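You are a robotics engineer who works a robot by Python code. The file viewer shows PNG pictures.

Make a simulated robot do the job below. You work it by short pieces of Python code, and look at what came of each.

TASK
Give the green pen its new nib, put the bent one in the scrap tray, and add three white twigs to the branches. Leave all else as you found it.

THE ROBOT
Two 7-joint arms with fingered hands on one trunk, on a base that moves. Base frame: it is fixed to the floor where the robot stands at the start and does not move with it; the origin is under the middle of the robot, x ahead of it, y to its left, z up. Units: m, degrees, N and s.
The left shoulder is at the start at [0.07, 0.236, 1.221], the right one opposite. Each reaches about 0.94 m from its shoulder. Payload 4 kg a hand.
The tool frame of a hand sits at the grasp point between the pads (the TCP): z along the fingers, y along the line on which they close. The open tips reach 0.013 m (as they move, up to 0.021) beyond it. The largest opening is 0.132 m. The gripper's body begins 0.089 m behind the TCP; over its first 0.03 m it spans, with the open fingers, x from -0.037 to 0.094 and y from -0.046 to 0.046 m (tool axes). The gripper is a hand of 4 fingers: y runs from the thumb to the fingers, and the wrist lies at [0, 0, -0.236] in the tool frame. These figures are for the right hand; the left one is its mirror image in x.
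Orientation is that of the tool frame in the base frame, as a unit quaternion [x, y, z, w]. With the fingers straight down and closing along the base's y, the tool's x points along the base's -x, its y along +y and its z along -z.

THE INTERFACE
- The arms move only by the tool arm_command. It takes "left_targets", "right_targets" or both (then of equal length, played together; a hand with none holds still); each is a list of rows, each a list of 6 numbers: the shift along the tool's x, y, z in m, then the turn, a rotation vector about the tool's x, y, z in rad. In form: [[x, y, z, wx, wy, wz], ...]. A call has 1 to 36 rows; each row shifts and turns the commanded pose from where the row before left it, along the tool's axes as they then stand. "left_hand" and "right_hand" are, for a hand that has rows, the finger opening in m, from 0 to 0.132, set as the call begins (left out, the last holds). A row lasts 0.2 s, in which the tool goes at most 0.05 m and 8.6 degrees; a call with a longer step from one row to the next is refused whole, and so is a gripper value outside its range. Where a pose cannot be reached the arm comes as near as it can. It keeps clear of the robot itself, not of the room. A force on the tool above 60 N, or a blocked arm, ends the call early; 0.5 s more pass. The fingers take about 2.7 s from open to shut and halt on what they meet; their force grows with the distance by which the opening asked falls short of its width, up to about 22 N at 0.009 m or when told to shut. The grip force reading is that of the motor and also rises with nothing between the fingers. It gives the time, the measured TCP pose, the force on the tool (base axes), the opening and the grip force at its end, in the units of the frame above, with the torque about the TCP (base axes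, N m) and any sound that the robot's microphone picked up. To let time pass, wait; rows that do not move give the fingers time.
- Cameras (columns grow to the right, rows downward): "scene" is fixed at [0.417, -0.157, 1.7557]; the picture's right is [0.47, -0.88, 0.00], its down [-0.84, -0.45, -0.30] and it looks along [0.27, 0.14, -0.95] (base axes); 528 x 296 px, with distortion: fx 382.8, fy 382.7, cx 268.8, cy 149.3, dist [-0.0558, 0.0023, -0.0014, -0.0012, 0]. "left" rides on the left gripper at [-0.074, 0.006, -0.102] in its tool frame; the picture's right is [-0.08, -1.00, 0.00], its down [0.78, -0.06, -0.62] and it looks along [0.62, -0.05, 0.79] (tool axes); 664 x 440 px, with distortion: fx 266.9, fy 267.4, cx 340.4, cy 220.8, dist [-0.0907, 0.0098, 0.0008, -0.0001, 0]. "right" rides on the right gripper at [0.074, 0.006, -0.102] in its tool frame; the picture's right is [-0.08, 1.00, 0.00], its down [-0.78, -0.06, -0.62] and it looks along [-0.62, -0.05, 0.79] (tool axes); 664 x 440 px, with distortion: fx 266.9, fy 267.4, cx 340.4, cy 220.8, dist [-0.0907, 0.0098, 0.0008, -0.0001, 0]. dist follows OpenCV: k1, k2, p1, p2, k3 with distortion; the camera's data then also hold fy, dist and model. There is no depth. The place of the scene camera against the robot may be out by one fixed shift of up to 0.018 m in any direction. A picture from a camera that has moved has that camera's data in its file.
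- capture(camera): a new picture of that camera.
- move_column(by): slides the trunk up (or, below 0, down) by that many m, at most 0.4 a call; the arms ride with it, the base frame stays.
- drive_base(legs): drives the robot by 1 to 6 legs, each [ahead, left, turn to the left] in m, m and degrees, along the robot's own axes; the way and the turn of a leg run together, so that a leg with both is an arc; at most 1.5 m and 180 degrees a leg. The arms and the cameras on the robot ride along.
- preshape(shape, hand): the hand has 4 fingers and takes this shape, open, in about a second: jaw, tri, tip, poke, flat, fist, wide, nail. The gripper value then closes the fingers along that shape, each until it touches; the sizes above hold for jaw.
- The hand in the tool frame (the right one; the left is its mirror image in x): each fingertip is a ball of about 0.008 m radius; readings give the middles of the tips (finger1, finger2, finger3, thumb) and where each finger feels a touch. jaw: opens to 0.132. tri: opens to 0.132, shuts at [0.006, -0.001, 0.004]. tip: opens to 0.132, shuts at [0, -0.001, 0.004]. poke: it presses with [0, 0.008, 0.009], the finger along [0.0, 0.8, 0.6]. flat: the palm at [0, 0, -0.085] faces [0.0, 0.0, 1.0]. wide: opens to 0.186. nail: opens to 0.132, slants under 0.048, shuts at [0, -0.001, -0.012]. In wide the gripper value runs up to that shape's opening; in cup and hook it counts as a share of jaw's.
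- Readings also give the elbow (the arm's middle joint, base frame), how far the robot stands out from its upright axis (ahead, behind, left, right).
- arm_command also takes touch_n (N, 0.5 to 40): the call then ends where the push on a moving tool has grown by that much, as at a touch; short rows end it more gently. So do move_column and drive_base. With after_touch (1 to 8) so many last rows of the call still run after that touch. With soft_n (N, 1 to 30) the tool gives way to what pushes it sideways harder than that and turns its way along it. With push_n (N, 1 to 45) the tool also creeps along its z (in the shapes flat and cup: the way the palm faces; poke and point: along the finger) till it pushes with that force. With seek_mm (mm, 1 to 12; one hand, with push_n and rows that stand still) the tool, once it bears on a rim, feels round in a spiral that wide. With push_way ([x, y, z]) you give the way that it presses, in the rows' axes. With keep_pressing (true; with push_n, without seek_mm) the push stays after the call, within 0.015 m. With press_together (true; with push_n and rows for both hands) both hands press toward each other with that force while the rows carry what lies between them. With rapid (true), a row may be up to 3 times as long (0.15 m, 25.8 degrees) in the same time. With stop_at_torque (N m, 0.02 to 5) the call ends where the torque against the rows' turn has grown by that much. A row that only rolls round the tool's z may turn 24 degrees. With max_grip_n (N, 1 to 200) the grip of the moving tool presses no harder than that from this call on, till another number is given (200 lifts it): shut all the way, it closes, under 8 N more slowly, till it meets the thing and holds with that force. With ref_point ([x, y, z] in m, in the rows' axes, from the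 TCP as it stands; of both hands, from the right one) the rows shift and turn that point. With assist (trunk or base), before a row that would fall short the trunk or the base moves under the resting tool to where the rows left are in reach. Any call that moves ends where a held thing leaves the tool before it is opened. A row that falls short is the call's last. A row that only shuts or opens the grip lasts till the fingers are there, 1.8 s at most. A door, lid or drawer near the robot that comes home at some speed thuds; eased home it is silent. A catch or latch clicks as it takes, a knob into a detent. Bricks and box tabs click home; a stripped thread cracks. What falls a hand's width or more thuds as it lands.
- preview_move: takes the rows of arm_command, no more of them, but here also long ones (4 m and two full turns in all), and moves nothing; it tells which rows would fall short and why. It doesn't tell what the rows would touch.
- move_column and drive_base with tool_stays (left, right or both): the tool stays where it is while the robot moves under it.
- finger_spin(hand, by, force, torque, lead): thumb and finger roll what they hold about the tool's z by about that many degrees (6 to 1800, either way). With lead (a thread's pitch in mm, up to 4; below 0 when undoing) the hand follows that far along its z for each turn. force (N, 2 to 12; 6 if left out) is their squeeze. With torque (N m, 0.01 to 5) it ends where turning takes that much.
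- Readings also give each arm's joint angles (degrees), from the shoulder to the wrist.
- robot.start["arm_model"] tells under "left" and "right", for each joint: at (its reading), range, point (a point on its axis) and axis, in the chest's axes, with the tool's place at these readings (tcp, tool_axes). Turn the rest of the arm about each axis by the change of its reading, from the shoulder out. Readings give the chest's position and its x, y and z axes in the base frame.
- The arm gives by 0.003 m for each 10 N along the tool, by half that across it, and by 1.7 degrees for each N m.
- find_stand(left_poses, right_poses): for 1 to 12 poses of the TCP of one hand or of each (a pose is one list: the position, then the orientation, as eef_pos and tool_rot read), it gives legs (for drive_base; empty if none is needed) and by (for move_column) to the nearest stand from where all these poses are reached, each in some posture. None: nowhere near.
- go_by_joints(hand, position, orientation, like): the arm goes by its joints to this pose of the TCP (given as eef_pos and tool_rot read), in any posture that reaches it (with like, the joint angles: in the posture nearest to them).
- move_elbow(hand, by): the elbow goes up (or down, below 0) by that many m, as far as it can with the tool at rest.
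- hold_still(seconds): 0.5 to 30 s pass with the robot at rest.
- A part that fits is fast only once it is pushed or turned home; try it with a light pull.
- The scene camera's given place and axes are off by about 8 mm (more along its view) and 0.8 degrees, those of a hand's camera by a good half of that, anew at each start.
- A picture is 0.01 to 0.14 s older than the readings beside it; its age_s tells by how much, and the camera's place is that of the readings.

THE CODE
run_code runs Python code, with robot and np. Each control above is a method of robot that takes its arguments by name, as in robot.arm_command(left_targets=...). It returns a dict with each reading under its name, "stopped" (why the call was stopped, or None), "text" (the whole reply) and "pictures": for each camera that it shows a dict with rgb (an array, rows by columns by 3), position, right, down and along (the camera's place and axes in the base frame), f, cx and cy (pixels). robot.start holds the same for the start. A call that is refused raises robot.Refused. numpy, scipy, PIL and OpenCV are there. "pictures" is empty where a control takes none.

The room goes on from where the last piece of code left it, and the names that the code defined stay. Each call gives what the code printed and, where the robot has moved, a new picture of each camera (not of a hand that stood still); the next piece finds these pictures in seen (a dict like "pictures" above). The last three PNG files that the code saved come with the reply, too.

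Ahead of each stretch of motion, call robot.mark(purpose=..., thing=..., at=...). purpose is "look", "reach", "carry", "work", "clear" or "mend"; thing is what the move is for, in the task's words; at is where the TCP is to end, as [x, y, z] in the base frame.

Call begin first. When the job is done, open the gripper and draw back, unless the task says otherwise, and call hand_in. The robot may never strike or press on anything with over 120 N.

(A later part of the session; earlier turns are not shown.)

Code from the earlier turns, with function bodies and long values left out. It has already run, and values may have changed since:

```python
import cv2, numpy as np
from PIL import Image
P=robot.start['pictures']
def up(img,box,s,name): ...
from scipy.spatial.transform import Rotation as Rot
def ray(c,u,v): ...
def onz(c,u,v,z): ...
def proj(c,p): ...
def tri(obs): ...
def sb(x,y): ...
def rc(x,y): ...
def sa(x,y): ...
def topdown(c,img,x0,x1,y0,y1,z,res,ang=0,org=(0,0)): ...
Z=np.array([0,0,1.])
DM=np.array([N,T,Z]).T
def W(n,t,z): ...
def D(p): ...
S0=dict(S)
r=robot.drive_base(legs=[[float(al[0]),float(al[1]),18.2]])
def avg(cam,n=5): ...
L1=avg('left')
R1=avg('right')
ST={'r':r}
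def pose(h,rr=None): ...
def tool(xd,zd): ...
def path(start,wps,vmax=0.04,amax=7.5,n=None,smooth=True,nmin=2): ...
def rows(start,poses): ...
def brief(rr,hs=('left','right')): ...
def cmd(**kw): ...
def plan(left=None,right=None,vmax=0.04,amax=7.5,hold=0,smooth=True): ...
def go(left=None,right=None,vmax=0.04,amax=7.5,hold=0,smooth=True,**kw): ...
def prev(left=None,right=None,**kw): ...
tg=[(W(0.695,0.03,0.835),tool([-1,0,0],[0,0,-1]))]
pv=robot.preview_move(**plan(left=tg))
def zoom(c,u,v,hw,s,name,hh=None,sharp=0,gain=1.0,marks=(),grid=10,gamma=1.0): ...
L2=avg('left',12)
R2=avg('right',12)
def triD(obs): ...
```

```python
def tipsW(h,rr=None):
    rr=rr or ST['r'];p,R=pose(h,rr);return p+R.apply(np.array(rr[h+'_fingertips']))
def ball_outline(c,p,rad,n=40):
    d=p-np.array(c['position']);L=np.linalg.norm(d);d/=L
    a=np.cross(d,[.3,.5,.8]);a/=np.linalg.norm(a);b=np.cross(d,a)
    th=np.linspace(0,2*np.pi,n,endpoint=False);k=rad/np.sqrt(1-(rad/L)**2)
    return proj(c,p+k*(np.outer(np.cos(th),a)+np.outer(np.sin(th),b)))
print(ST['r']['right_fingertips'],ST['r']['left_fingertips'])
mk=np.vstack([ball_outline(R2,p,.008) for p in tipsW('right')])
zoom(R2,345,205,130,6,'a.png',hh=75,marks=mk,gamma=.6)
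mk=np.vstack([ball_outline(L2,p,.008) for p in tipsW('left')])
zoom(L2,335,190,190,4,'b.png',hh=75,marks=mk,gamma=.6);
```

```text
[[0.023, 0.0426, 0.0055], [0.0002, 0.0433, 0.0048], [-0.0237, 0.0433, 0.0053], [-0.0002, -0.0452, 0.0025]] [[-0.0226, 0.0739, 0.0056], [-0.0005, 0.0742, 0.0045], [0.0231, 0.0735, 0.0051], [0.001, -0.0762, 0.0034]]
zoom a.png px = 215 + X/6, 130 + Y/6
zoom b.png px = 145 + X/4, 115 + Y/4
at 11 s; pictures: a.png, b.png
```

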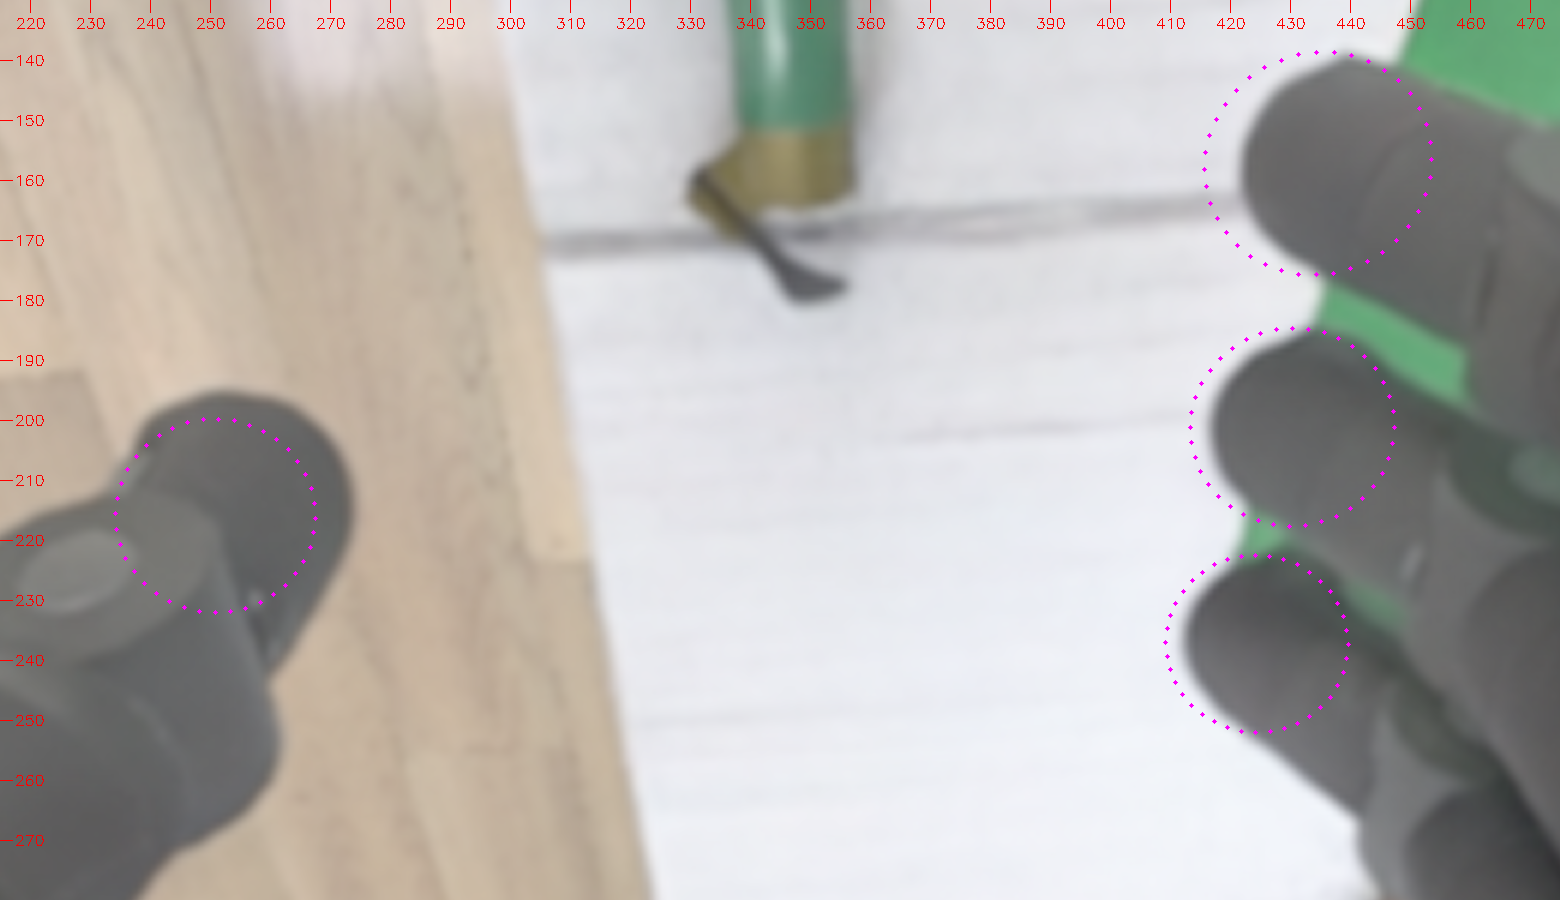

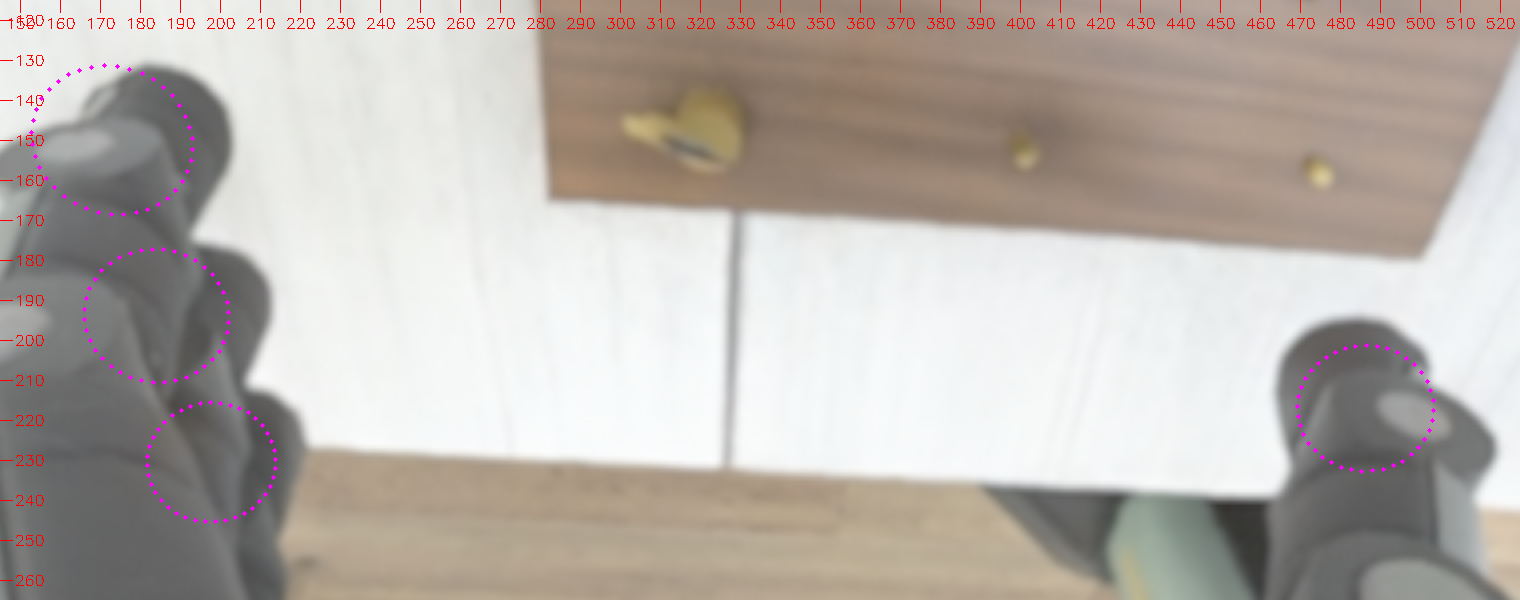

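```python
print('vial base',triD([(S0,478.3,77.5),(R1,400.5,261.5)]),'top',triD([(S0,484,73),(R1,404,280.5)]))
print('base',D(onz(R1,400.5,261.5,.748)),D(onz(S0,478.3,77.5,.748)))
DB={}
def keep(name,c,h,rr=None):
    rr=rr or ST['r']
    c['hand']=h;c['pose']=pose(h,rr);c['tips']=np.array(rr[h+'_fingertips']);DB[name]=c;return c
keep('R0',dict(P['right']),'right',robot.start);keep('L0',dict(P['left']),'left',robot.start)
keep('R1',R1,'right',r);keep('L1',L1,'left',r);keep('R2',R2,'right');keep('L2',L2,'left')
def snap(name,h,n=6): return keep(name,avg(h,n),h)
RG=tool([-0.02,1,0],[0,0,-1])
tg=[(W(0.638,-0.605,0.782),RG)]
pv=robot.preview_move(**plan(right=tg));print(pv['text'])
if 'every row is in reach' in pv['text']:
    robot.mark(purpose='reach',thing='green pen',at=list(W(0.638,-0.605,0.76)))
    go(right=tg,right_hand=0.028,vmax=0.015)
    R3=snap('R3','right');print(R3['tips'])
    zoom(R3,345,170,110,4,'a.png',hh=150,gamma=.7,grid=20)
```

```text
vial base (array([ 0.9948, -0.803 ,  0.7467]), array([0.001, 0.001])) top (array([ 0.9924, -0.8032,  0.7834]), array([0.0039, 0.0039]))
base [ 0.9948 -0.8035  0.748 ] [ 0.9929 -0.8016  0.748 ]
right hand would fall short: row 2 (row 2: joint 1, 2, 7 at its end (1 is at the shoulder); short by 0.03 m and 1.0 degrees; another posture of the arm reaches the last pose; with assist the robot looks for a place from which the rows are in reach)
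right fingertips at the last pose, as now bent (base frame): [[0.826, -0.344, 0.777], [0.833, -0.366, 0.777], [0.841, -0.387, 0.777], [0.75, -0.394, 0.779]]
at 11 s; pictures: scene
```

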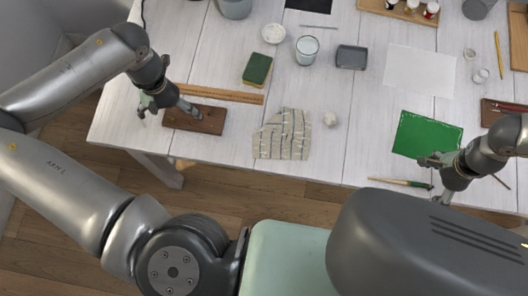

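```python
from scipy.optimize import least_squares
AM=robot.start['arm_model']
def fk_chest(h,q):
    m_=AM[h];R=np.eye(3);t=np.zeros(3);pts_=[]
    for i in range(7):
        a=np.array(m_['axis'][i]);a=a/np.linalg.norm(a);p=np.array(m_['point'][i])
        pts_.append(R@p+t)
        Ri=Rot.from_rotvec(a*np.radians(q[i]-m_['at'][i])).as_matrix()
        t=t+R@(p-Ri@p);R=R@Ri
    return R@np.array(m_['tcp'])+t,R@np.array(m_['tool_axes']).T,np.array(pts_)
def chest(rr=None):
    rr=rr or ST['r'];return np.array(rr['chest position']),np.array(rr['chest axes'])
def fk(h,q,ch=None):
    cp,CA=ch or chest();p,R,pp=fk_chest(h,q);return cp+CA@p,CA@R,cp+pp@CA.T
rr=ST['r']
for h in ('left','right'):
    p,R,pp=fk(h,rr[h+'_joint angles']);print(p,rr[h+'_eef_pos'],np.degrees((Rot.from_matrix(R).inv()*pose(h)[1]).magnitude()),pp[3],rr[h+'_elbow'])
def ik(h,p,R,q0,ch=None,w=1e-4,mid=0.):
    rg=np.array(AM[h]['range']);q0=np.clip(q0,rg[:,0]+1.01,rg[:,1]-1.01);Rm=R.as_matrix()
    def f(q):
        a,B,_=fk(h,q,ch)
        return np.r_[(a-p)*10,Rot.from_matrix(B.T@Rm).as_rotvec()*2,w*(q-q0),mid*((q-rg.mean(1))/(rg[:,1]-rg[:,0])*2)**4]
    s=least_squares(f,q0,bounds=(rg[:,0]+1,rg[:,1]-1),x_scale=50)
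    return s.x,np.linalg.norm(s.fun[:6])
def postures(h,p,R,n=30,ch=None):
    rg=np.array(AM[h]['range']);rng=np.random.default_rng(0);out=[]
    for i in range(n):
        q,e=ik(h,p,R,rng.uniform(rg[:,0],rg[:,1]),ch,w=1e-6)
        if e<.01: out.append((D(fk(h,q,ch)[2][3]),q,np.min(np.minimum(q-rg[:,0],rg[:,1]-q))))
    out.sort(key=lambda o:-o[0][2])
    for o in out: print('elbow',o[0].round(2),'q',o[1].round(0),'margin',round(o[2]))
    return out
print(D(rr['right_elbow']),D(rr['chest position']))
o=postures('right',W(0.638,-0.605,0.76),RG)
```

```text
[ 0.9284 -0.018   0.8397] [0.6514, 0.245, 0.8351] 36.51313988091689 [0.7371 0.1726 1.2409] [0.3844, 0.2832, 1.2388]
[ 0.6478 -0.6645  0.8188] [0.8125, -0.4419, 0.8156] 36.54836503105044 [ 0.5384 -0.8454  1.3193] [0.8309, -0.6549, 1.3166]
[ 0.5879 -0.8796  1.3166] [ 0.2747 -0.4138  1.2206]
elbow [ 0.51 -0.76  1.28] q [ 104.  -13. -135.   97.  -40.    8.  161.] margin 10
elbow [ 0.5  -0.8   1.23] q [  93.   -5. -123.   95.  -57.    1.  152.] margin 18
elbow [ 0.47 -0.82  1.13] q [ 75.   2. -99.  90. -80. -15. 141.] margin 4
elbow [ 0.47 -0.82  1.11] q [ 72.   2. -96.  90. -83. -17. 140.] margin 1
elbow [ 0.47 -0.82  1.11] q [ 72.   2. -96.  90. -83. -17. 140.] margin 1
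elbow [ 0.47 -0.82  1.11] q [ 72.   2. -96.  90. -83. -17. 140.] margin 1
elbow [ 0.3  -0.67  0.89] q [  15.   -4.  -50.   99.   24. -113.  -10.] margin 2
elbow [ 0.3  -0.6   0.89] q [   6.  -14.  -31.   99.  -23. -113.   16.] margin 2
at 11 s; pictures: none, as the robot has not moved
```

```python
def chest(rr=None):
    rr=rr or ST['r'];return np.array(rr['chest position']),np.array(rr['chest axes']).T
for h in ('left','right'):
    p,R,pp=fk(h,rr[h+'_joint angles']);print(p,rr[h+'_eef_pos'],np.degrees((Rot.from_matrix(R).inv()*pose(h)[1]).magnitude()),pp[3],rr[h+'_elbow'])
o=postures('right',W(0.638,-0.605,0.76),RG,40)
```

```text
[0.6476 0.2445 0.8365] [0.6514, 0.245, 0.8351] 0.22787475348635744 [0.3821 0.2853 1.2387] [0.3844, 0.2832, 1.2388]
[ 0.8071 -0.442   0.8175] [0.8125, -0.4419, 0.8156] 0.12524527102406577 [ 0.8291 -0.6506  1.3186] [0.8309, -0.6549, 1.3166]
elbow [ 0.64 -0.83  1.24] q [  98.   36. -134.  125.  -53.  -15.  170.] margin 2
elbow [ 0.64 -0.83  1.24] q [  98.   37. -133.  125.  -54.  -15.  170.] margin 2
elbow [ 0.61 -0.87  1.17] q [  81.   45. -110.  123.  -71.  -20.  166.] margin 6
elbow [ 0.6  -0.87  1.16] q [  77.   45. -106.  123.  -73.  -21.  165.] margin 7
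elbow [ 0.58 -0.88  1.12] q [ 67.  47. -92. 122. -82. -24. 163.] margin 2
elbow [ 0.58 -0.88  1.11] q [ 65.  47. -91. 122. -83. -24. 163.] margin 1
elbow [ 0.58 -0.88  1.11] q [ 65.  47. -90. 122. -83. -24. 163.] margin 1
elbow [ 0.58 -0.88  1.11] q [ 65.  47. -90. 122. -83. -24. 163.] margin 1
elbow [ 0.58 -0.88  1.11] q [ 65.  47. -90. 122. -83. -24. 163.] margin 1
at 11 s; pictures: none, as the robot has not moved
```

```python
def chs(dn=0,dt=0,dz=0,yaw=0):
    cp,CA=chest();return cp+W(dn,dt,dz),Rot.from_euler('z',yaw,degrees=True).as_matrix()@CA
def pens(e,az):
    h=np.array([np.cos(np.radians(az)),np.sin(np.radians(az)),0]);e=np.radians(e)
    d=np.cos(e)*h-np.sin(e)*Z;z=-np.sin(e)*h-np.cos(e)*Z
    return tool(-d,z),d
q0=np.array(ST['r']['right_joint angles'])
for a in [(0,.07,0),(0,.1,0),(0,.14,0),(-.03,.1,0),(0,.1,.04),(0,.1,-.04)]:
    q,e=ik('right',W(0.638,-0.605,0.76),RG,q0,chs(*a),mid=.01);print(a,q.round(),round(e,3))
ch=chs(0,.1,0)
print('exchange');postures('right',W(0.72,-0.55,0.90),tool([0,-1,0],[0,0,-1]),14,ch)
Rd,d=pens(50,180);print('draw');postures('right',W(.81,-.66,.75)-0.08*W(*d),Rd,14,ch)
Rd,d=pens(85,180);print('dip');postures('right',W(.993,-.803,.77)-0.08*W(*d),Rd,14,ch);
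```

```text
(0, 0.07, 0) [-65. 146.  18. 127. -30. -11. 162.] 0.069
(0, 0.1, 0) [-65. 142.  18. 125. -32. -10. 157.] 0.0
(0, 0.14, 0) [-64. 131.  19. 123. -38. -10. 148.] 0.0
(-0.03, 0.1, 0) [-65. 145.  18. 121. -31.  -6. 157.] 0.0
(0, 0.1, 0.04) [-65. 146.   8. 123. -18. -10. 154.] 0.256
(0, 0.1, -0.04) [-61. 133.  26. 129. -45.  -9. 157.] 0.0
exchange
elbow [ 0.59 -0.73  1.39] q [-50. 146.  32. 122. -47.  12. -14.] margin 1
elbow [ 0.59 -0.73  1.39] q [-50. 145.  33. 122. -47.  12. -14.] margin 2
elbow [ 0.59 -0.75  1.37] q [-54. 142.  39. 122. -53.  11. -16.] margin 5
elbow [ 0.59 -0.78  1.32] q [-64. 134.  55. 121. -67.   7. -19.] margin 2
elbow [ 0.59 -0.8   1.25] q [  98.   51. -101.  119.  -83.    2.  -22.] margin 1
elbow [ 0.59 -0.8   1.25] q [  98.   51. -101.  119.  -83.    2.  -22.] margin 1
draw
elbow [ 0.68 -0.48  1.26] q [101. -13. 143. 112.  39. -56. -90.] margin 4
elbow [ 0.68 -0.47  1.25] q [100. -16. 141. 112.  39. -57. -87.] margin 6
elbow [ 0.49 -0.86  1.19] q [  83.   70. -126.  113.    1.  -40. -168.] margin 4
elbow [ 0.48 -0.87  1.18] q [  77.   71. -118.  113.   -1.  -40. -171.] margin 1
elbow [ 0.47 -0.87  1.17] q [  76.   71. -116.  113.   -1.  -40. -171.] margin 1
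elbow [ 0.47 -0.87  1.17] q [  76.   71. -116.  113.   -1.  -40. -171.] margin 1
elbow [ 0.37 -0.82  1.01] q [ -2.  54. -17. 113. -20. -44. 158.] margin 14
elbow [ 0.35 -0.79  0.97] q [ -5.  45.  -7. 113. -25. -45. 151.] margin 21
dip
elbow [ 0.67 -0.64  1.16] q [ 84.  13. 146.  69.  37. -73. -91.] margin 1
elbow [ 0.68 -0.59  1.15] q [ 82.   5. 141.  72.   7. -77. -58.] margin 6
elbow [ 0.53 -0.82  1.11] q [  65.   56. -126.   66.   51.  -18. -171.] margin 1
elbow [ 0.53 -0.82  1.11] q [  65.   56. -126.   66.   51.  -18. -171.] margin 1
elbow [ 0.53 -0.82  1.11] q [  65.   56. -126.   66.   51.  -18. -171.] margin 1
elbow [ 0.53 -0.82  1.11] q [  65.   56. -126.   66.   51.  -18. -171.] margin 1
elbow [ 0.53 -0.82  1.11] q [  65.   56. -126.   66.   51.  -18. -171.] margin 1
elbow [ 0.46 -0.82  1.04] q [ 29.  57. -63.  70.  31.  -1. 163.] margin 9
elbow [ 0.42 -0.77  0.96] q [ 10.  41. -13.  73.   4.   6. 133.] margin 39
elbow [ 0.42 -0.74  0.94] q [  9.  33.  -0.  72.  -7.   6. 122.] margin 50
at 11 s; pictures: none, as the robot has not moved
```

```python
import itertools,time
def margin(h,q):
    rg=np.array(AM[h]['range']);return np.min(np.minimum(q-rg[:,0],rg[:,1]-q))
def best(h,p,R,seeds,ch):
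    b=None
    for s in seeds:
        q,e=ik(h,p,R,np.array(s,float),ch,w=1e-6,mid=.01)
        if e<.02 and (b is None or margin(h,q)>b[0]): b=(round(margin(h,q)),q.round())
    return b
ch=chs(0,.12,0)
t0=time.time()
for (d_,z_) in [((0,1,0),(0,0,-1)),((0,1,0),(.7,0,-.7)),((0,.8,.6),(.7,.4,-.5)),((-.3,.8,.5),(.7,.5,-.4)),((0,.5,.87),(.8,.5,-.3)),((0,0,1),(.8,.6,0)),((-.4,.3,.87),(.8,.5,.2))]:
    d=np.array(d_)/np.linalg.norm(d_);RR=tool(-d,z_);Mx=RR.as_matrix()
    for c in [(0.72,-0.36,0.93)]:
        C=W(*c);pr=C+0.065*Mx[:,0]
        br=best('right',pr,RR,[[-50,130,20,110,-40,0,0],[0,40,0,100,0,0,0],[70,40,-90,100,-40,0,0]],ch)
        o=[]
        for sg in (-1,1):
            RL=Rot.from_matrix(np.array([sg*Mx[:,1],np.cross(Mx[:,0],sg*Mx[:,1]),Mx[:,0]]).T)
            o.append(best('left',C,RL,[[100,60,-120,110,-60,0,-60],[100,60,-120,110,-60,0,100],[0,40,0,100,0,0,0]],ch))
        print(d_,z_,c,'\n R',br,'\n L(cam at flange)',o[0],'\n L(cam opposite)',o[1])
print(time.time()-t0)
for x in ([0,-1,0],[0,1,0]):
    print('block',x,best('left',W(.694,.043,.765),tool(x,[0,0,-1]),[[100,60,-120,110,-60,0,-60],[100,60,-120,110,-60,0,100]],ch))
```

```text
(0, 1, 0) (0, 0, -1) (0.72, -0.36, 0.93) 
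 R (19, array([ 117.,   30., -120.,  119.,  -65.,   13.,   -3.])) 
 L(cam at flange) (41, array([ 30.,  39., -55., 103., -30.,  28.,  38.])) 
 L(cam opposite) (40, array([  54.,   45.,  -92.,  104.,    2.,   31., -127.]))
(0, 1, 0) (0.7, 0, -0.7) (0.72, -0.36, 0.93) 
 R None 
 L(cam at flange) (41, array([ 30.,  39., -55., 103., -30.,  28.,  -7.])) 
 L(cam opposite) (12, array([ 16.,  23., -26.,  99., -62.,  19., 160.]))
(0, 0.8, 0.6) (0.7, 0.4, -0.5) (0.72, -0.36, 0.93) 
 R (2, array([ 18.,  67., -65., 142.,  11., -45., -83.])) 
 L(cam at flange) (28, array([ 66.,  40., -78., 116., -45.,   1.,  19.])) 
 L(cam opposite) (18, array([  89.,   40., -107.,  117.,  -24.,    5., -154.]))
(-0.3, 0.8, 0.5) (0.7, 0.5, -0.4) (0.72, -0.36, 0.93) 
 R (7, array([ 20.,  70., -67., 137.,  13., -30., -96.])) 
 L(cam at flange) (18, array([ 38.,  41., -56., 126., -42., -22.,   4.])) 
 L(cam opposite) (9, array([  83.,   44., -111.,  127.,   -8.,  -18., -163.]))
(0, 0.5, 0.87) (0.8, 0.5, -0.3) (0.72, -0.36, 0.93) 
 R (10, array([ 11.,  62., -74., 134.,  35., -24., -84.])) 
 L(cam at flange) (31, array([ 93.,  27., -98., 112., -53.,   3.,  32.])) 
 L(cam opposite) (27, array([ 100.,   25., -107.,  113.,  -45.,    6., -145.]))
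(0, 0, 1) (0.8, 0.6, 0) (0.72, -0.36, 0.93) 
 R (24, array([  1.,  52., -66., 120.,  35.,   4., -63.])) 
 L(cam at flange) (20, array([ 115.,   -3., -114.,   98.,  -62.,   21.,   47.])) 
 L(cam opposite) (20, array([ 116.,   -3., -116.,   98.,  -60.,   22., -132.]))
(-0.4, 0.3, 0.87) (0.8, 0.5, 0.2) (0.72, -0.36, 0.93) 
 R (34, array([ -3.,  44., -59., 110.,  39.,  18., -90.])) 
 L(cam at flange) (21, array([ 108.,   11., -109.,  123.,  -59.,  -23.,   48.])) 
 L(cam opposite) (20, array([ 109.,   10., -111.,  124.,  -57.,  -22., -131.]))
5.336156368255615
block [0, -1, 0] (17, array([  85.,   62., -112.,  112.,  -67.,  -11.,  -42.]))
block [0, 1, 0] (17, array([  84.,   62., -110.,  112.,  -67.,  -12.,  137.]))
at 11 s; pictures: none, as the robot has not moved
```

```python
print(ik('left',*pose('left'),np.array(ST['r']['left_joint angles']),ch))
print(ik('right',*pose('right'),np.array(ST['r']['right_joint angles']),ch))
robot.mark(purpose='reach',thing='green pen',at=list(W(0.638,-0.605,0.76)))
ST['r']=robot.drive_base(legs=[[0,0.125,0]],tool_stays='both');brief(ST['r']);print(D(ST['r']['chest position']))
tg=[(W(0.638,-0.605,0.782),RG)]
pv=robot.preview_move(**plan(right=tg+[(W(0.638,-0.605,0.755),RG)]));print(pv['text'])
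if 'every row is in reach' in pv['text']:
    go(right=tg,right_hand=0.028,vmax=0.015)
    R3=snap('R3','right');print(R3['tips'])
    zoom(R3,345,170,110,4,'a.png',hh=150,gamma=.7,grid=20)
```

```text
(array([ 103.7913,   60.9242, -121.9617,  118.6802,  -69.4883,   -3.3328,
       -125.2999]), np.float64(1.373070812095786e-05))
(array([-49.6391, 116.5055,  17.7268, 125.9925, -51.9111,  -5.2289,
       139.752 ]), np.float64(2.7015594559460972e-05))
t 13.9 stopped: None
left D [0.6949 0.0318 0.8354] x [-1.     0.005  0.002] z [-0.002 -0.002 -1.   ] F [0.79 0.48 0.7 ] tq [0.0, -0.01, -0.01] gap 0.1319 gf 0.0 q [104.6, 60.7, -123.1, 119.7, -68.8, -3.6, -124.2]
right D [ 0.6355 -0.6715  0.8151] x [-0.004  1.    -0.   ] z [ 0.003 -0.    -1.   ] F [-0.22  0.28  0.2 ] tq [0.0, -0.02, -0.02] gap 0.0697 gf 0.1 q [-49.2, 114.4, 18.2, 126.4, -53.7, -6.0, 138.7]
[ 0.2739 -0.2903  1.223 ]
every row is in reach
right fingertips at the last pose, as now bent (base frame): [[0.827, -0.343, 0.75], [0.834, -0.365, 0.75], [0.842, -0.387, 0.75], [0.751, -0.394, 0.752]]
t 15.8 stopped: None
right D [ 0.6372 -0.6053  0.7826] x [-0.021  1.    -0.003] z [-0.    -0.003 -1.   ] F [ 0.34  0.41 -0.2 ] tq [-0.01, -0.02, -0.02] gap 0.0289 gf 0.0 q [-62.6, 129.9, 23.3, 127.2, -43.5, -10.2, 151.5]
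  > right joints allow a turn about the tool's z of: [20.0, -320.0]
[[ 0.0226  0.0222  0.0043]
 [ 0.0001  0.0216  0.0055]
 [-0.0226  0.0217  0.0056]
 [ 0.0008 -0.0224  0.0034]]
zoom a.png px = 235 + X/4, 20 + Y/4
at 16 s; pictures: scene, right, a.png
```

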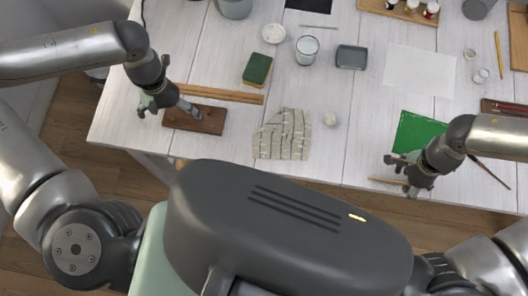

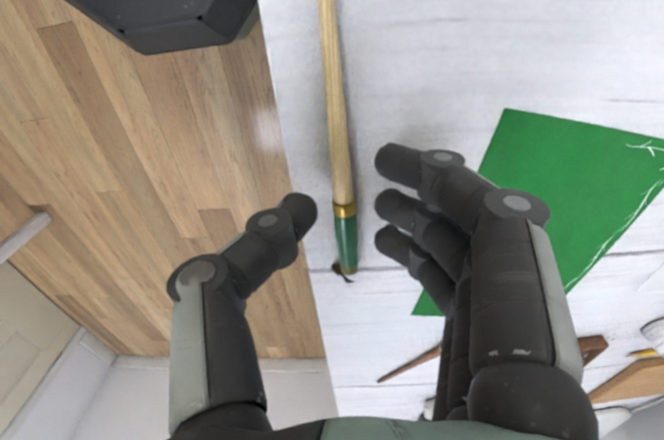

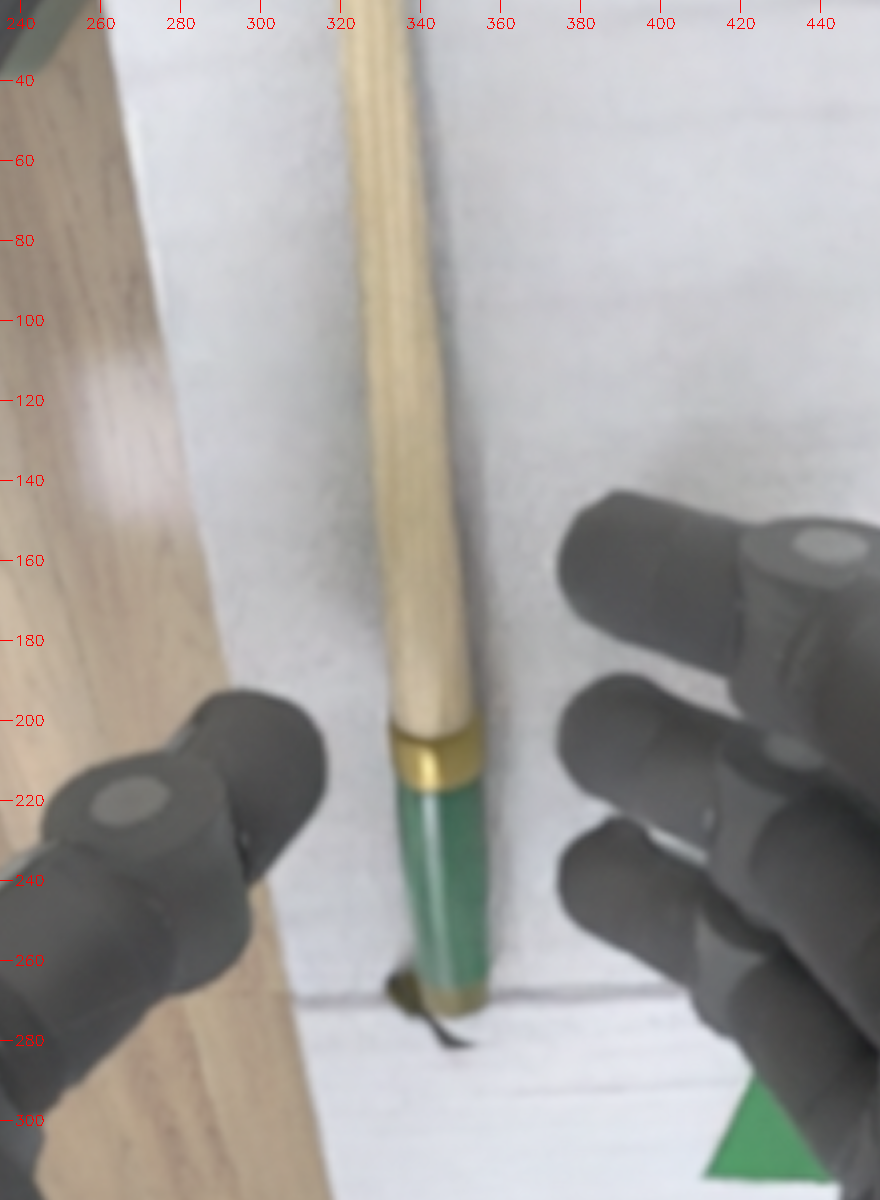

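```python
from scipy.ndimage import map_coordinates
def und(c,uv):
    K=np.array([[c['f'],0,c['cx']],[0,c['fy'],c['cy']],[0,0,1]])
    return cv2.undistortPointsIter(np.array(uv,float).reshape(-1,1,2),K,np.array(c['dist'],float),None,None,(3,100,1e-9))[:,0]
def card_edge_pts(c):
    im=c['rgb'].astype(np.float32);g=im[...,1]-(im[...,0]+im[...,2])/2
    mk=(g>22).astype(np.uint8);n,lab,st,_=cv2.connectedComponentsWithStats(mk)
    # component nearest to the card's middle
    cands=[(st[i,4],i) for i in range(1,n) if st[i,4]>300]
    best_=None
    for a,i in cands:
        ys,xs=np.nonzero(lab==i);p=D(onz(c,xs.mean(),ys.mean(),.748))
        if abs(p[0]-.77)<.09 and abs(p[1]+.665)<.11 and (best_ is None or a>best_[0]): best_=(a,i)
    if best_ is None: return np.zeros((0,2))
    M=(lab==best_[1]).astype(np.uint8);cn=max(cv2.findContours(M,cv2.RETR_EXTERNAL,cv2.CHAIN_APPROX_NONE)[0],key=len)[:,0].astype(float)
    L=im[...,0];out=[]
    for i in range(0,len(cn),2):
        tt=cn[(i+4)%len(cn)]-cn[i-4];
        if np.linalg.norm(tt)<6.5: continue
        nn=np.array([-tt[1],tt[0]])/np.linalg.norm(tt);s=np.linspace(-3,3,25)
        pp=cn[i]+np.outer(s,nn)
        if pp.min()<1 or pp[:,0].max()>im.shape[1]-2 or pp[:,1].max()>im.shape[0]-2: continue
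        v=map_coordinates(L,[pp[:,1],pp[:,0]],order=1)
        if v[0]>v[-1]: v=v[::-1];pp=pp[::-1]
        if v[-1]<150 or v[0]>95: continue
        mid=(v[0]+v[-1])/2;k=np.argmax(v>mid)
        out.append(pp[k-1]+(pp[k]-pp[k-1])*(mid-v[k-1])/(v[k]-v[k-1]))
    return np.array(out)
DB['S0']=S0;S0['hand']='scene'
for k,c in DB.items():
    c['ce']=card_edge_pts(c);print(k,len(c['ce']))
import matplotlib;matplotlib.use('Agg');import matplotlib.pyplot as plt
plt.figure(figsize=(12,9))
for k,c in DB.items():
    if len(c['ce']):
        q=np.array([D(onz(c,u,v,.748)) for u,v in c['ce']]);plt.plot(-q[:,1],q[:,0],'.',label=k,ms=3)
plt.legend();plt.axis('equal');plt.grid();plt.savefig('a.png',dpi=100);plt.close()
print('ring',triD([(R2,341.2,69),(R3,344.3,206.5)]))
```

```text
R0 103
L0 0
R1 204
L1 142
R2 110
L2 0
R3 140
S0 95
Traceback (most recent call last):
  File "code18", line 33, in <module>
    import matplotlib;matplotlib.use('Agg');import matplotlib.pyplot as plt
    ^^^^^^^^^^^^^^^^^
ModuleNotFoundError: No module named 'matplotlib'
at 16 s; pictures: none, as the robot has not moved
```

```python
CAL={'right':np.zeros(6),'left':np.zeros(6),'scene':np.zeros(6)}
def cc(c,cal=None):
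    """camera with mount correction (shift and turn in the camera's own axes)"""
    x=(cal or CAL)[c['hand']];A=np.array([c['right'],c['down'],c['along']]).T
    U,_,Vt=np.linalg.svd(A);A=U@Vt
    o=dict(c);o['position']=np.array(c['position'])+A@x[:3];B=A@Rot.from_rotvec(x[3:]).as_matrix()
    o['right'],o['down'],o['along']=B.T;return o
def raysN(c,nm):
    d=nm@np.array([c['right'],c['down']])+np.array(c['along']);return d/np.linalg.norm(d,axis=1)[:,None]
def onzN(c,nm,z):
    d=raysN(c,nm);o=np.array(c['position']);return o+d*((z-o[2])/d[:,2])[:,None]
def card_local(pw,cd):
    q=(pw@DM)[:,:2]-cd[:2];a=cd[2];return q@np.array([[np.cos(a),-np.sin(a)],[np.sin(a),np.cos(a)]])
def card_res(loc,cd):
    dx=np.abs(loc[:,0])-cd[3];dy=np.abs(loc[:,1])-cd[4];return np.maximum(dx,dy)
# fingertip outline points
def tip_edge(c,i,rad,a0,a1):
    p,R=c['pose'];w=p+R.apply(c['tips'][i]);u=proj(cc(c),w);L=np.linalg.norm(w-c['position']);rp=rad/L*267
    g=c['rgb'].astype(np.float32).mean(2);out=[]
    for a in np.radians(np.linspace(a0,a1,9)):
        s=np.arange(rp*.3,rp*1.9,.25);pp=u+np.outer(s,[np.cos(a),np.sin(a)]);v=map_coordinates(g,[pp[:,1],pp[:,0]],order=1)
        dv=np.convolve(v,[1,1,1,0,-1,-1,-1],'same');dv[:4]=dv[-4:]=0;k=np.argmax(dv)
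        if dv[k]>40: out.append(pp[k])
    return np.array(out)
TE=[]
for k,spec in {'R2':[(0,150,230),(1,150,230),(2,140,230),(3,-90,10)],'R3':[(0,140,230),(1,140,230),(2,130,230),(3,-90,10)],'R1':[(0,180,260),(1,180,240),(2,180,240),(3,-80,10)],'L2':[(0,-70,0),(1,-50,0),(2,-50,0),(3,170,260)]}.items():
    for i,a0,a1 in spec:
        e=tip_edge(DB[k],i,.008 if i<3 else .0095,a0,a1)
        if len(e): TE.append((k,i,und(DB[k],e)))
PTS={'b1':[('L1',83.3,98.5),('L2',547,70)],'b2':[('L1',113,170.7),('L2',501,180)],'pin1':[('L1',37.3,157.7),('L2',401.8,154.5)],'pin2':[('L1',81,157.5),('L2',475.5,159)],'ring':[('R2',341.2,69),('R3',344.3,206.5)]}
for k,c in DB.items(): c['cen']=und(c,c['ce']) if len(c['ce']) else None
def solve(x0=None,zprior=(.748,.01),extra=None):
    def un(x): return {'right':x[:6],'left':x[6:12],'scene':x[12:18]},x[18],x[19:24],x[24:26]
    def f(x):
        cal,z,cd,rad=un(x);C={k:cc(c,cal) for k,c in DB.items()};o=[]
        for k,c in C.items():
            if c.get('cen') is not None and k!='R0':
                pw=onzN(c,c['cen'],z);L=np.linalg.norm(pw-c['position'],axis=1)
                o.append(card_res(card_local(pw,cd),cd)/(L/267*.4+.0002)*np.sqrt(12/len(L)))
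        for k,i,nm in TE:
            c=C[k];p,R=c['pose'];w=p+R.apply(c['tips'][i])-c['position'];d=raysN(c,nm)
            o.append((np.linalg.norm(np.cross(d,w),axis=1)-rad[int(i==3)])/.0005*np.sqrt(2/len(d)))
        for k,ob in PTS.items():
            p,e=tri([(C[a],u,v) for a,u,v in ob]);o.append(np.array(e)/.0005)
        for h,s in (('right',1),('left',1),('scene',2.5)): o.append(cal[h][:3]/(.003*s));o.append(cal[h][3:]/(.005*s))
        o.append([(z-zprior[0])/zprior[1],(rad[0]-.008)/.0004,(rad[1]-.0095)/.001])
        if extra: o.append(extra(C,cal,z))
        return np.concatenate(o)
    if x0 is None: x0=np.r_[np.zeros(18),.748,.77,-.655,-.14,.067,.09,.008,.0095]
    s=least_squares(f,x0,loss='soft_l1',x_scale=.003)
    cov=np.linalg.inv(s.jac.T@s.jac);print('cost',s.cost,len(s.fun));print(*un(s.x),sep='\n');print('sd',np.sqrt(np.diag(cov)))
    return s.x,un(s.x)
X,(CAL,ZT,CARD,RAD)=solve()
def triC(ob): return triD([(cc(DB[a]),u,v) for a,u,v in ob])
for k,ob in PTS.items(): print(k,triC(ob))
for uv in [(330,40),(336,120),(344.3,206.5),(348.5,265)]: print(D(onz(cc(R3),*uv,ZT+.006)))
```

```text
cost 62.810053501896505 850
{'right': array([-0.0022, -0.0001,  0.0018,  0.0011, -0.0033, -0.0064]), 'left': array([-0.0012,  0.003 , -0.0067,  0.0062, -0.0012, -0.0039]), 'scene': array([ 0.0041, -0.0005,  0.002 ,  0.0028,  0.0054, -0.001 ])}
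0.7466511388319996
[ 0.7735 -0.6678 -0.1496  0.0681  0.0906]
[0.0077 0.0099]
sd [0.0007 0.0006 0.0009 0.0025 0.0041 0.002  0.0008 0.0007 0.0008 0.004
 0.0025 0.0014 0.0073 0.0065 0.0065 0.0064 0.0066 0.0083 0.0012 0.0005
 0.0005 0.0035 0.0002 0.0003 0.0003 0.0004]
b1 (array([ 0.7604, -0.0951,  0.7635]), array([0.0008, 0.0008]))
b2 (array([ 0.6818, -0.096 ,  0.7646]), array([0.0004, 0.0004]))
pin1 (array([ 0.6971, -0.0113,  0.7698]), array([0.0001, 0.0001]))
pin2 (array([ 0.6982, -0.0666,  0.7678]), array([0.0003, 0.0003]))
ring (array([ 0.6369, -0.6184,  0.7567]), array([0., 0.]))
[ 0.6347 -0.5362  0.7527]
[ 0.6351 -0.5701  0.7527]
[ 0.6368 -0.6213  0.7527]
[ 0.6376 -0.6724  0.7527]
at 16 s; pictures: none, as the robot has not moved
```

```python
robot.mark(purpose='reach',thing='green pen',at=list(W(0.6368,-0.6075,0.76)))
p,R=pose('right')
ps=[(W(0.6368,-0.6075,z),RG) for z in (0.776,0.771,0.767,0.7645,0.7625,0.761,0.7595,0.758,0.7565,0.755)]
rr=cmd(right_targets=rows((p,R),ps),right_hand=0.024,touch_n=2.0);brief(rr,['right']);print(rr['right_fingertips'])
R4=snap('R4','right');zoom(R4,345,200,80,6,'a.png',hh=100,gamma=.7,grid=20);
```

```text
t 17.6 stopped: stopped in row 6 (right hand): the force on the tool changed by as much as was asked; the commanded pose now lies on the row's line, as far along as the tool got
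right D [ 0.6376 -0.6072  0.7639] x [-0.021  1.    -0.003] z [-0.    -0.003 -1.   ] F [ 0.8 -1.1  1.5] tq [0.05, -0.01, -0.01] gap 0.0217 gf 0.1 q [-65.8, 130.3, 23.2, 125.2, -41.5, -11.5, 150.1]
  > right_touch: [[0.0249, 0.0199, 0.0161], -, -, -]
  > right joints allow a turn about the tool's z of: [20.0, -320.0]
  > stopped in row 6 (right hand): the force on the tool changed by as much as was asked; the commanded pose now lies on the row's line, as far along as the tool got
[[0.0231, 0.0202, 0.0057], [0.0003, 0.0201, 0.0063], [-0.0231, 0.0203, 0.0067], [-0.0003, -0.0214, 0.0035]]
zoom a.png px = 265 + X/6, 100 + Y/6
at 18 s; pictures: scene, right, a.png
```

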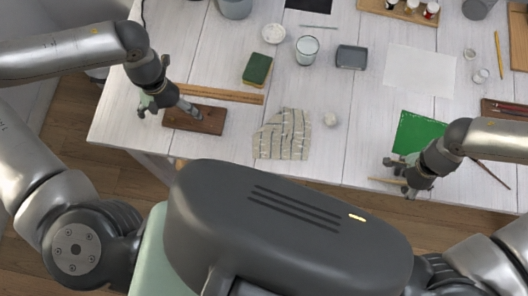

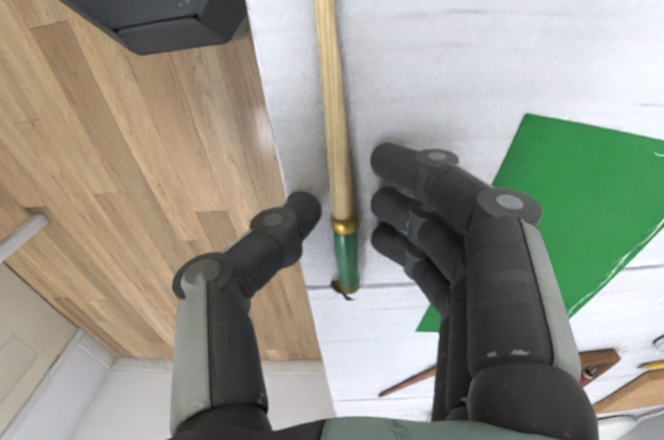

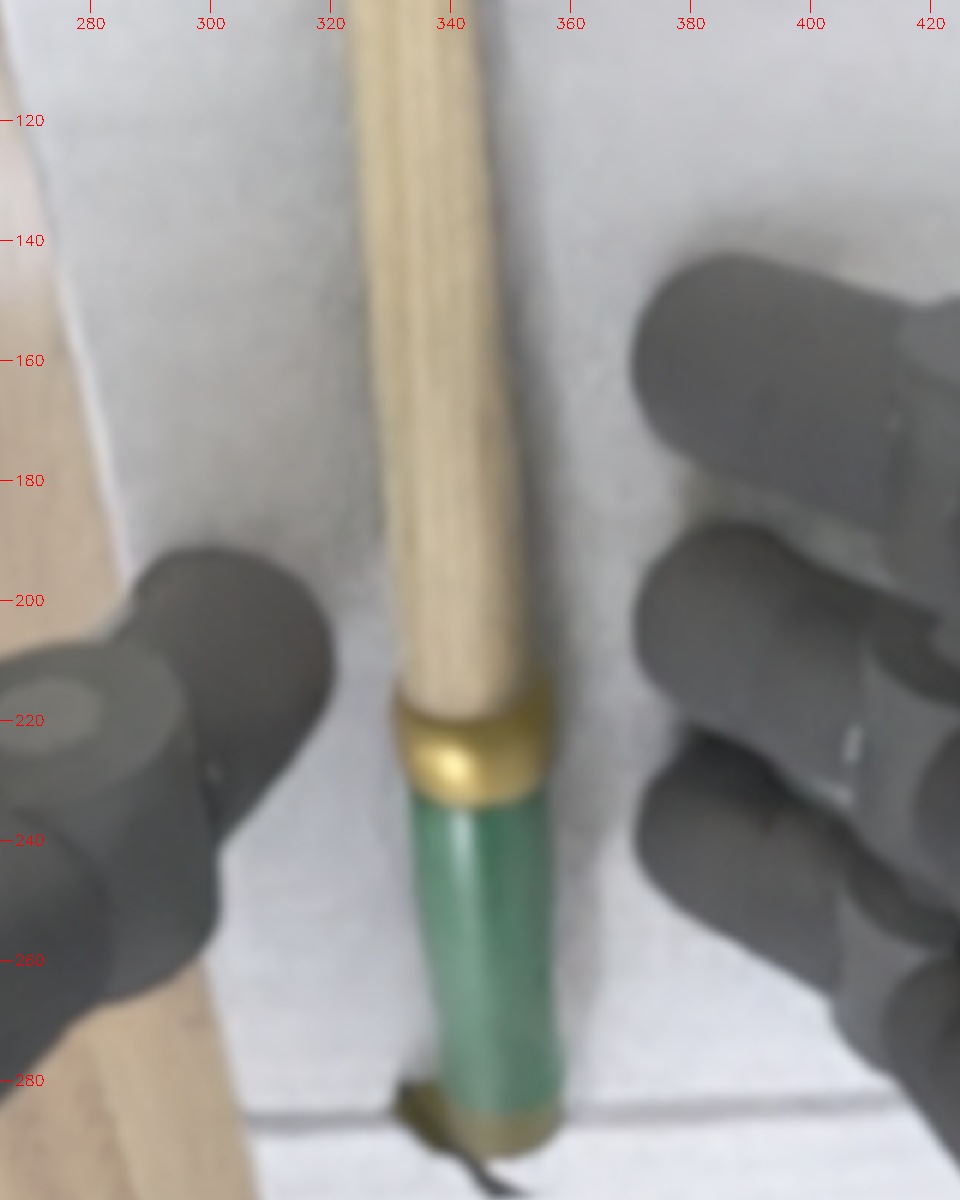

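```python
robot.mark(purpose='reach',thing='green pen',at=list(pose('right')[0]))
rr=cmd(right_targets=[[0.]*6]*6,right_hand=0.0,push_n=4);brief(rr,['right']);print(rr['right_fingertips'])
R5=snap('R5','right');zoom(R5,345,200,80,6,'a.png',hh=110,gamma=.7,grid=20);
```

```text
t 19.7 stopped: None
right D [ 0.6388 -0.6069  0.7694] x [-0.024  1.    -0.003] z [-0.    -0.003 -1.   ] F [-0.04  0.54 10.1 ] tq [-0.05, 0.01, 0.04] gap 0.0051 gf 5.1 q [-65.3, 130.4, 23.4, 125.5, -41.9, -11.2, 150.4]
  > left_mean force: [-0.02, -0.08, -0.1]
  > right_mean force: [-0.38, -0.09, 7.41]
  > right_touch: [[0.022, 0.0015, 0.01], [0.0001, 0.0025, 0.0086], [-0.0231, 0.0035, 0.0093], [-0.0024, -0.0055, 0.0086]]
  > right joints allow a turn about the tool's z of: [20.0, -320.0]
[[0.0226, 0.0064, 0.0036], [0.0, 0.0057, 0.0037], [-0.0238, 0.0069, 0.0038], [0.0001, -0.0068, 0.0011]]
zoom a.png px = 265 + X/6, 90 + Y/6
at 20 s; pictures: scene, right, a.png
```

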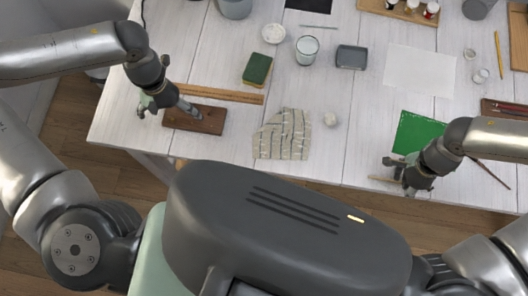

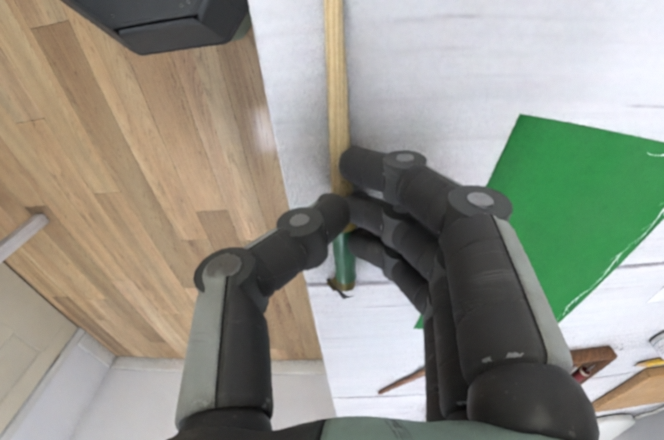

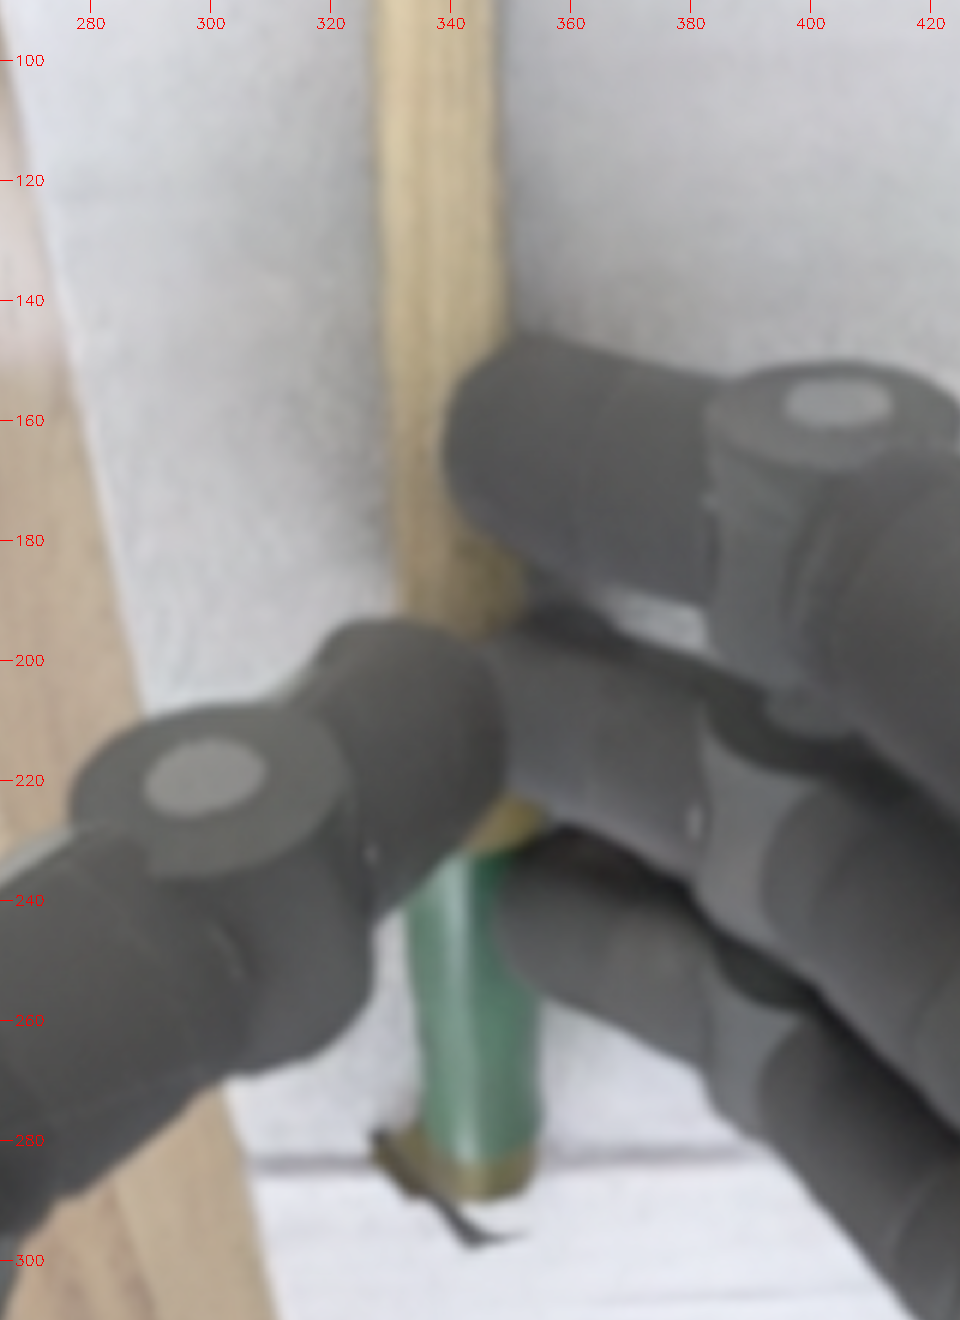

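```python
robot.mark(purpose='mend',thing='green pen',at=list(W(0.6375,-0.6075,0.787)))
p,R=pose('right')
ps=[(W(0.6385,-0.607,0.770),RG),(W(0.6385,-0.607,0.772),RG),(W(0.638,-0.607,0.775),RG),(W(0.638,-0.607,0.781),RG),(W(0.6375,-0.6075,0.787),RG)]
rr=cmd(right_targets=rows((p,R),ps),right_hand=0.03);brief(rr,['right'])
ST['r']=robot.move_column(by=-0.04,tool_stays='both');brief(ST['r'])
ST['r']=robot.preshape(shape='nail',hand='right');brief(ST['r'],['right']);print(ST['r']['right_fingertips'])
```

```text
t 21.2 stopped: None
right D [ 0.6376 -0.6087  0.7827] x [-0.012  1.     0.004] z [-0.005  0.004 -1.   ] F [ 0.   -0.63  0.1 ] tq [-0.02, 0.0, -0.01] gap 0.029 gf 0.0 q [-62.2, 128.8, 22.8, 127.2, -43.4, -9.9, 150.7]
  > right joints allow a turn about the tool's z of: [20.0, -320.0]
t 22.5 stopped: None
left D [0.6947 0.0304 0.8369] x [-1.     0.005  0.002] z [-0.002 -0.002 -1.   ] F [-0.2   1.01 -0.2 ] tq [0.0, 0.04, 0.04] gap 0.1319 gf 0.1 q [109.4, 61.9, -121.1, 122.2, -73.4, 0.4, -122.7]
right D [ 0.6378 -0.6087  0.7829] x [-0.012  1.     0.003] z [-0.002  0.003 -1.   ] F [-0.19  0.38 -0.3 ] tq [-0.03, -0.03, 0.04] gap 0.03 gf 0.0 q [-54.7, 126.9, 22.6, 130.8, -48.0, -6.4, 152.3]
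t 23.4 stopped: None
right D [ 0.6377 -0.6088  0.7826] x [-0.012  1.     0.003] z [-0.002  0.003 -1.   ] F [ 0.26 -0.5  -0.3 ] tq [-0.01, 0.0, -0.03] gap 0.132 gf 0.0 q [-54.7, 126.9, 22.6, 130.8, -48.0, -6.4, 152.3]
[[0.0233, 0.0944, -0.0064], [-0.0006, 0.0737, 0.0063], [-0.0232, 0.0986, -0.0089], [0.0003, -0.0714, 0.0057]]
at 23 s; pictures: scene, right
```

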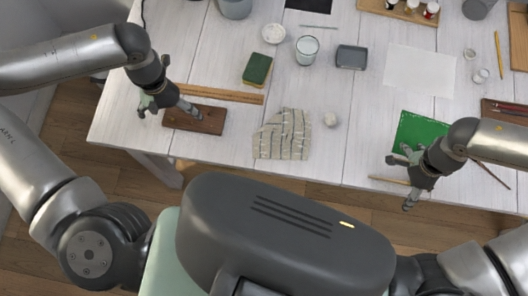

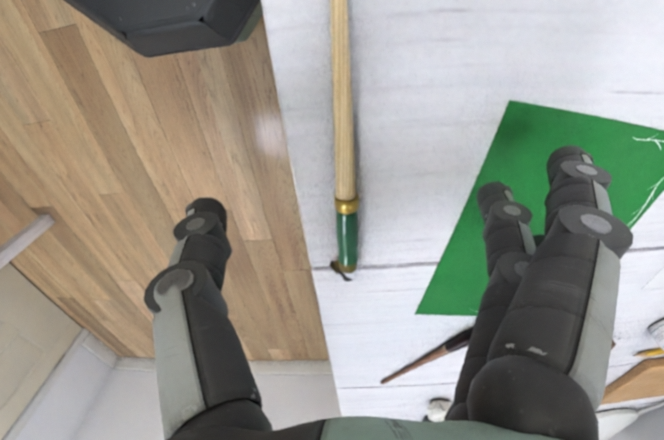

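```python
R6=snap('R6','right')
zoom(R6,345,150,60,4,'b.png',hh=150,grid=20)
for uv in [(340.5,40),(343.5,120),(346.3,204.5),(348.3,264)]: print(D(onz(cc(R6),*uv,.7545)))
robot.mark(purpose='reach',thing='green pen',at=list(W(0.6378,-0.6075,0.75)))
RG=tool([0.003,1,0],[0,0,-1])
p,R=pose('right')
ps=path((p,R),[(W(0.6378,-0.6075,0.772),RG)],n=12)
rr=cmd(right_targets=rows((p,R),ps),right_hand=0.022);brief(rr,['right']);print(rr['right_fingertips'])
R7=snap('R7','right');zoom(R7,345,190,110,5,'a.png',hh=110,gamma=.7,grid=20);
```

```text
zoom b.png px = 285 + X/4, 0 + Y/4
[ 0.6388 -0.541   0.7545]
[ 0.6382 -0.5741  0.7545]
[ 0.6373 -0.6224  0.7545]
[ 0.6363 -0.6722  0.7545]
t 28.5 stopped: None
right D [ 0.636  -0.6074  0.7725] x [0.006 1.    0.003] z [ 0.     0.003 -1.   ] F [-0.92  0.4   0.2 ] tq [-0.03, 0.04, -0.02] gap 0.0222 gf 0.1 q [-56.9, 127.3, 22.8, 130.1, -46.7, -8.0, 152.9]
  > right joints allow a turn about the tool's z of: [20.0, -330.0]
[[0.023, 0.1027, -0.0134], [0.0005, 0.0197, -0.0105], [-0.023, 0.0992, -0.0101], [0.0006, -0.0208, -0.0127]]
zoom a.png px = 235 + X/5, 80 + Y/5
at 28 s; pictures: scene, right, b.png, a.png
```

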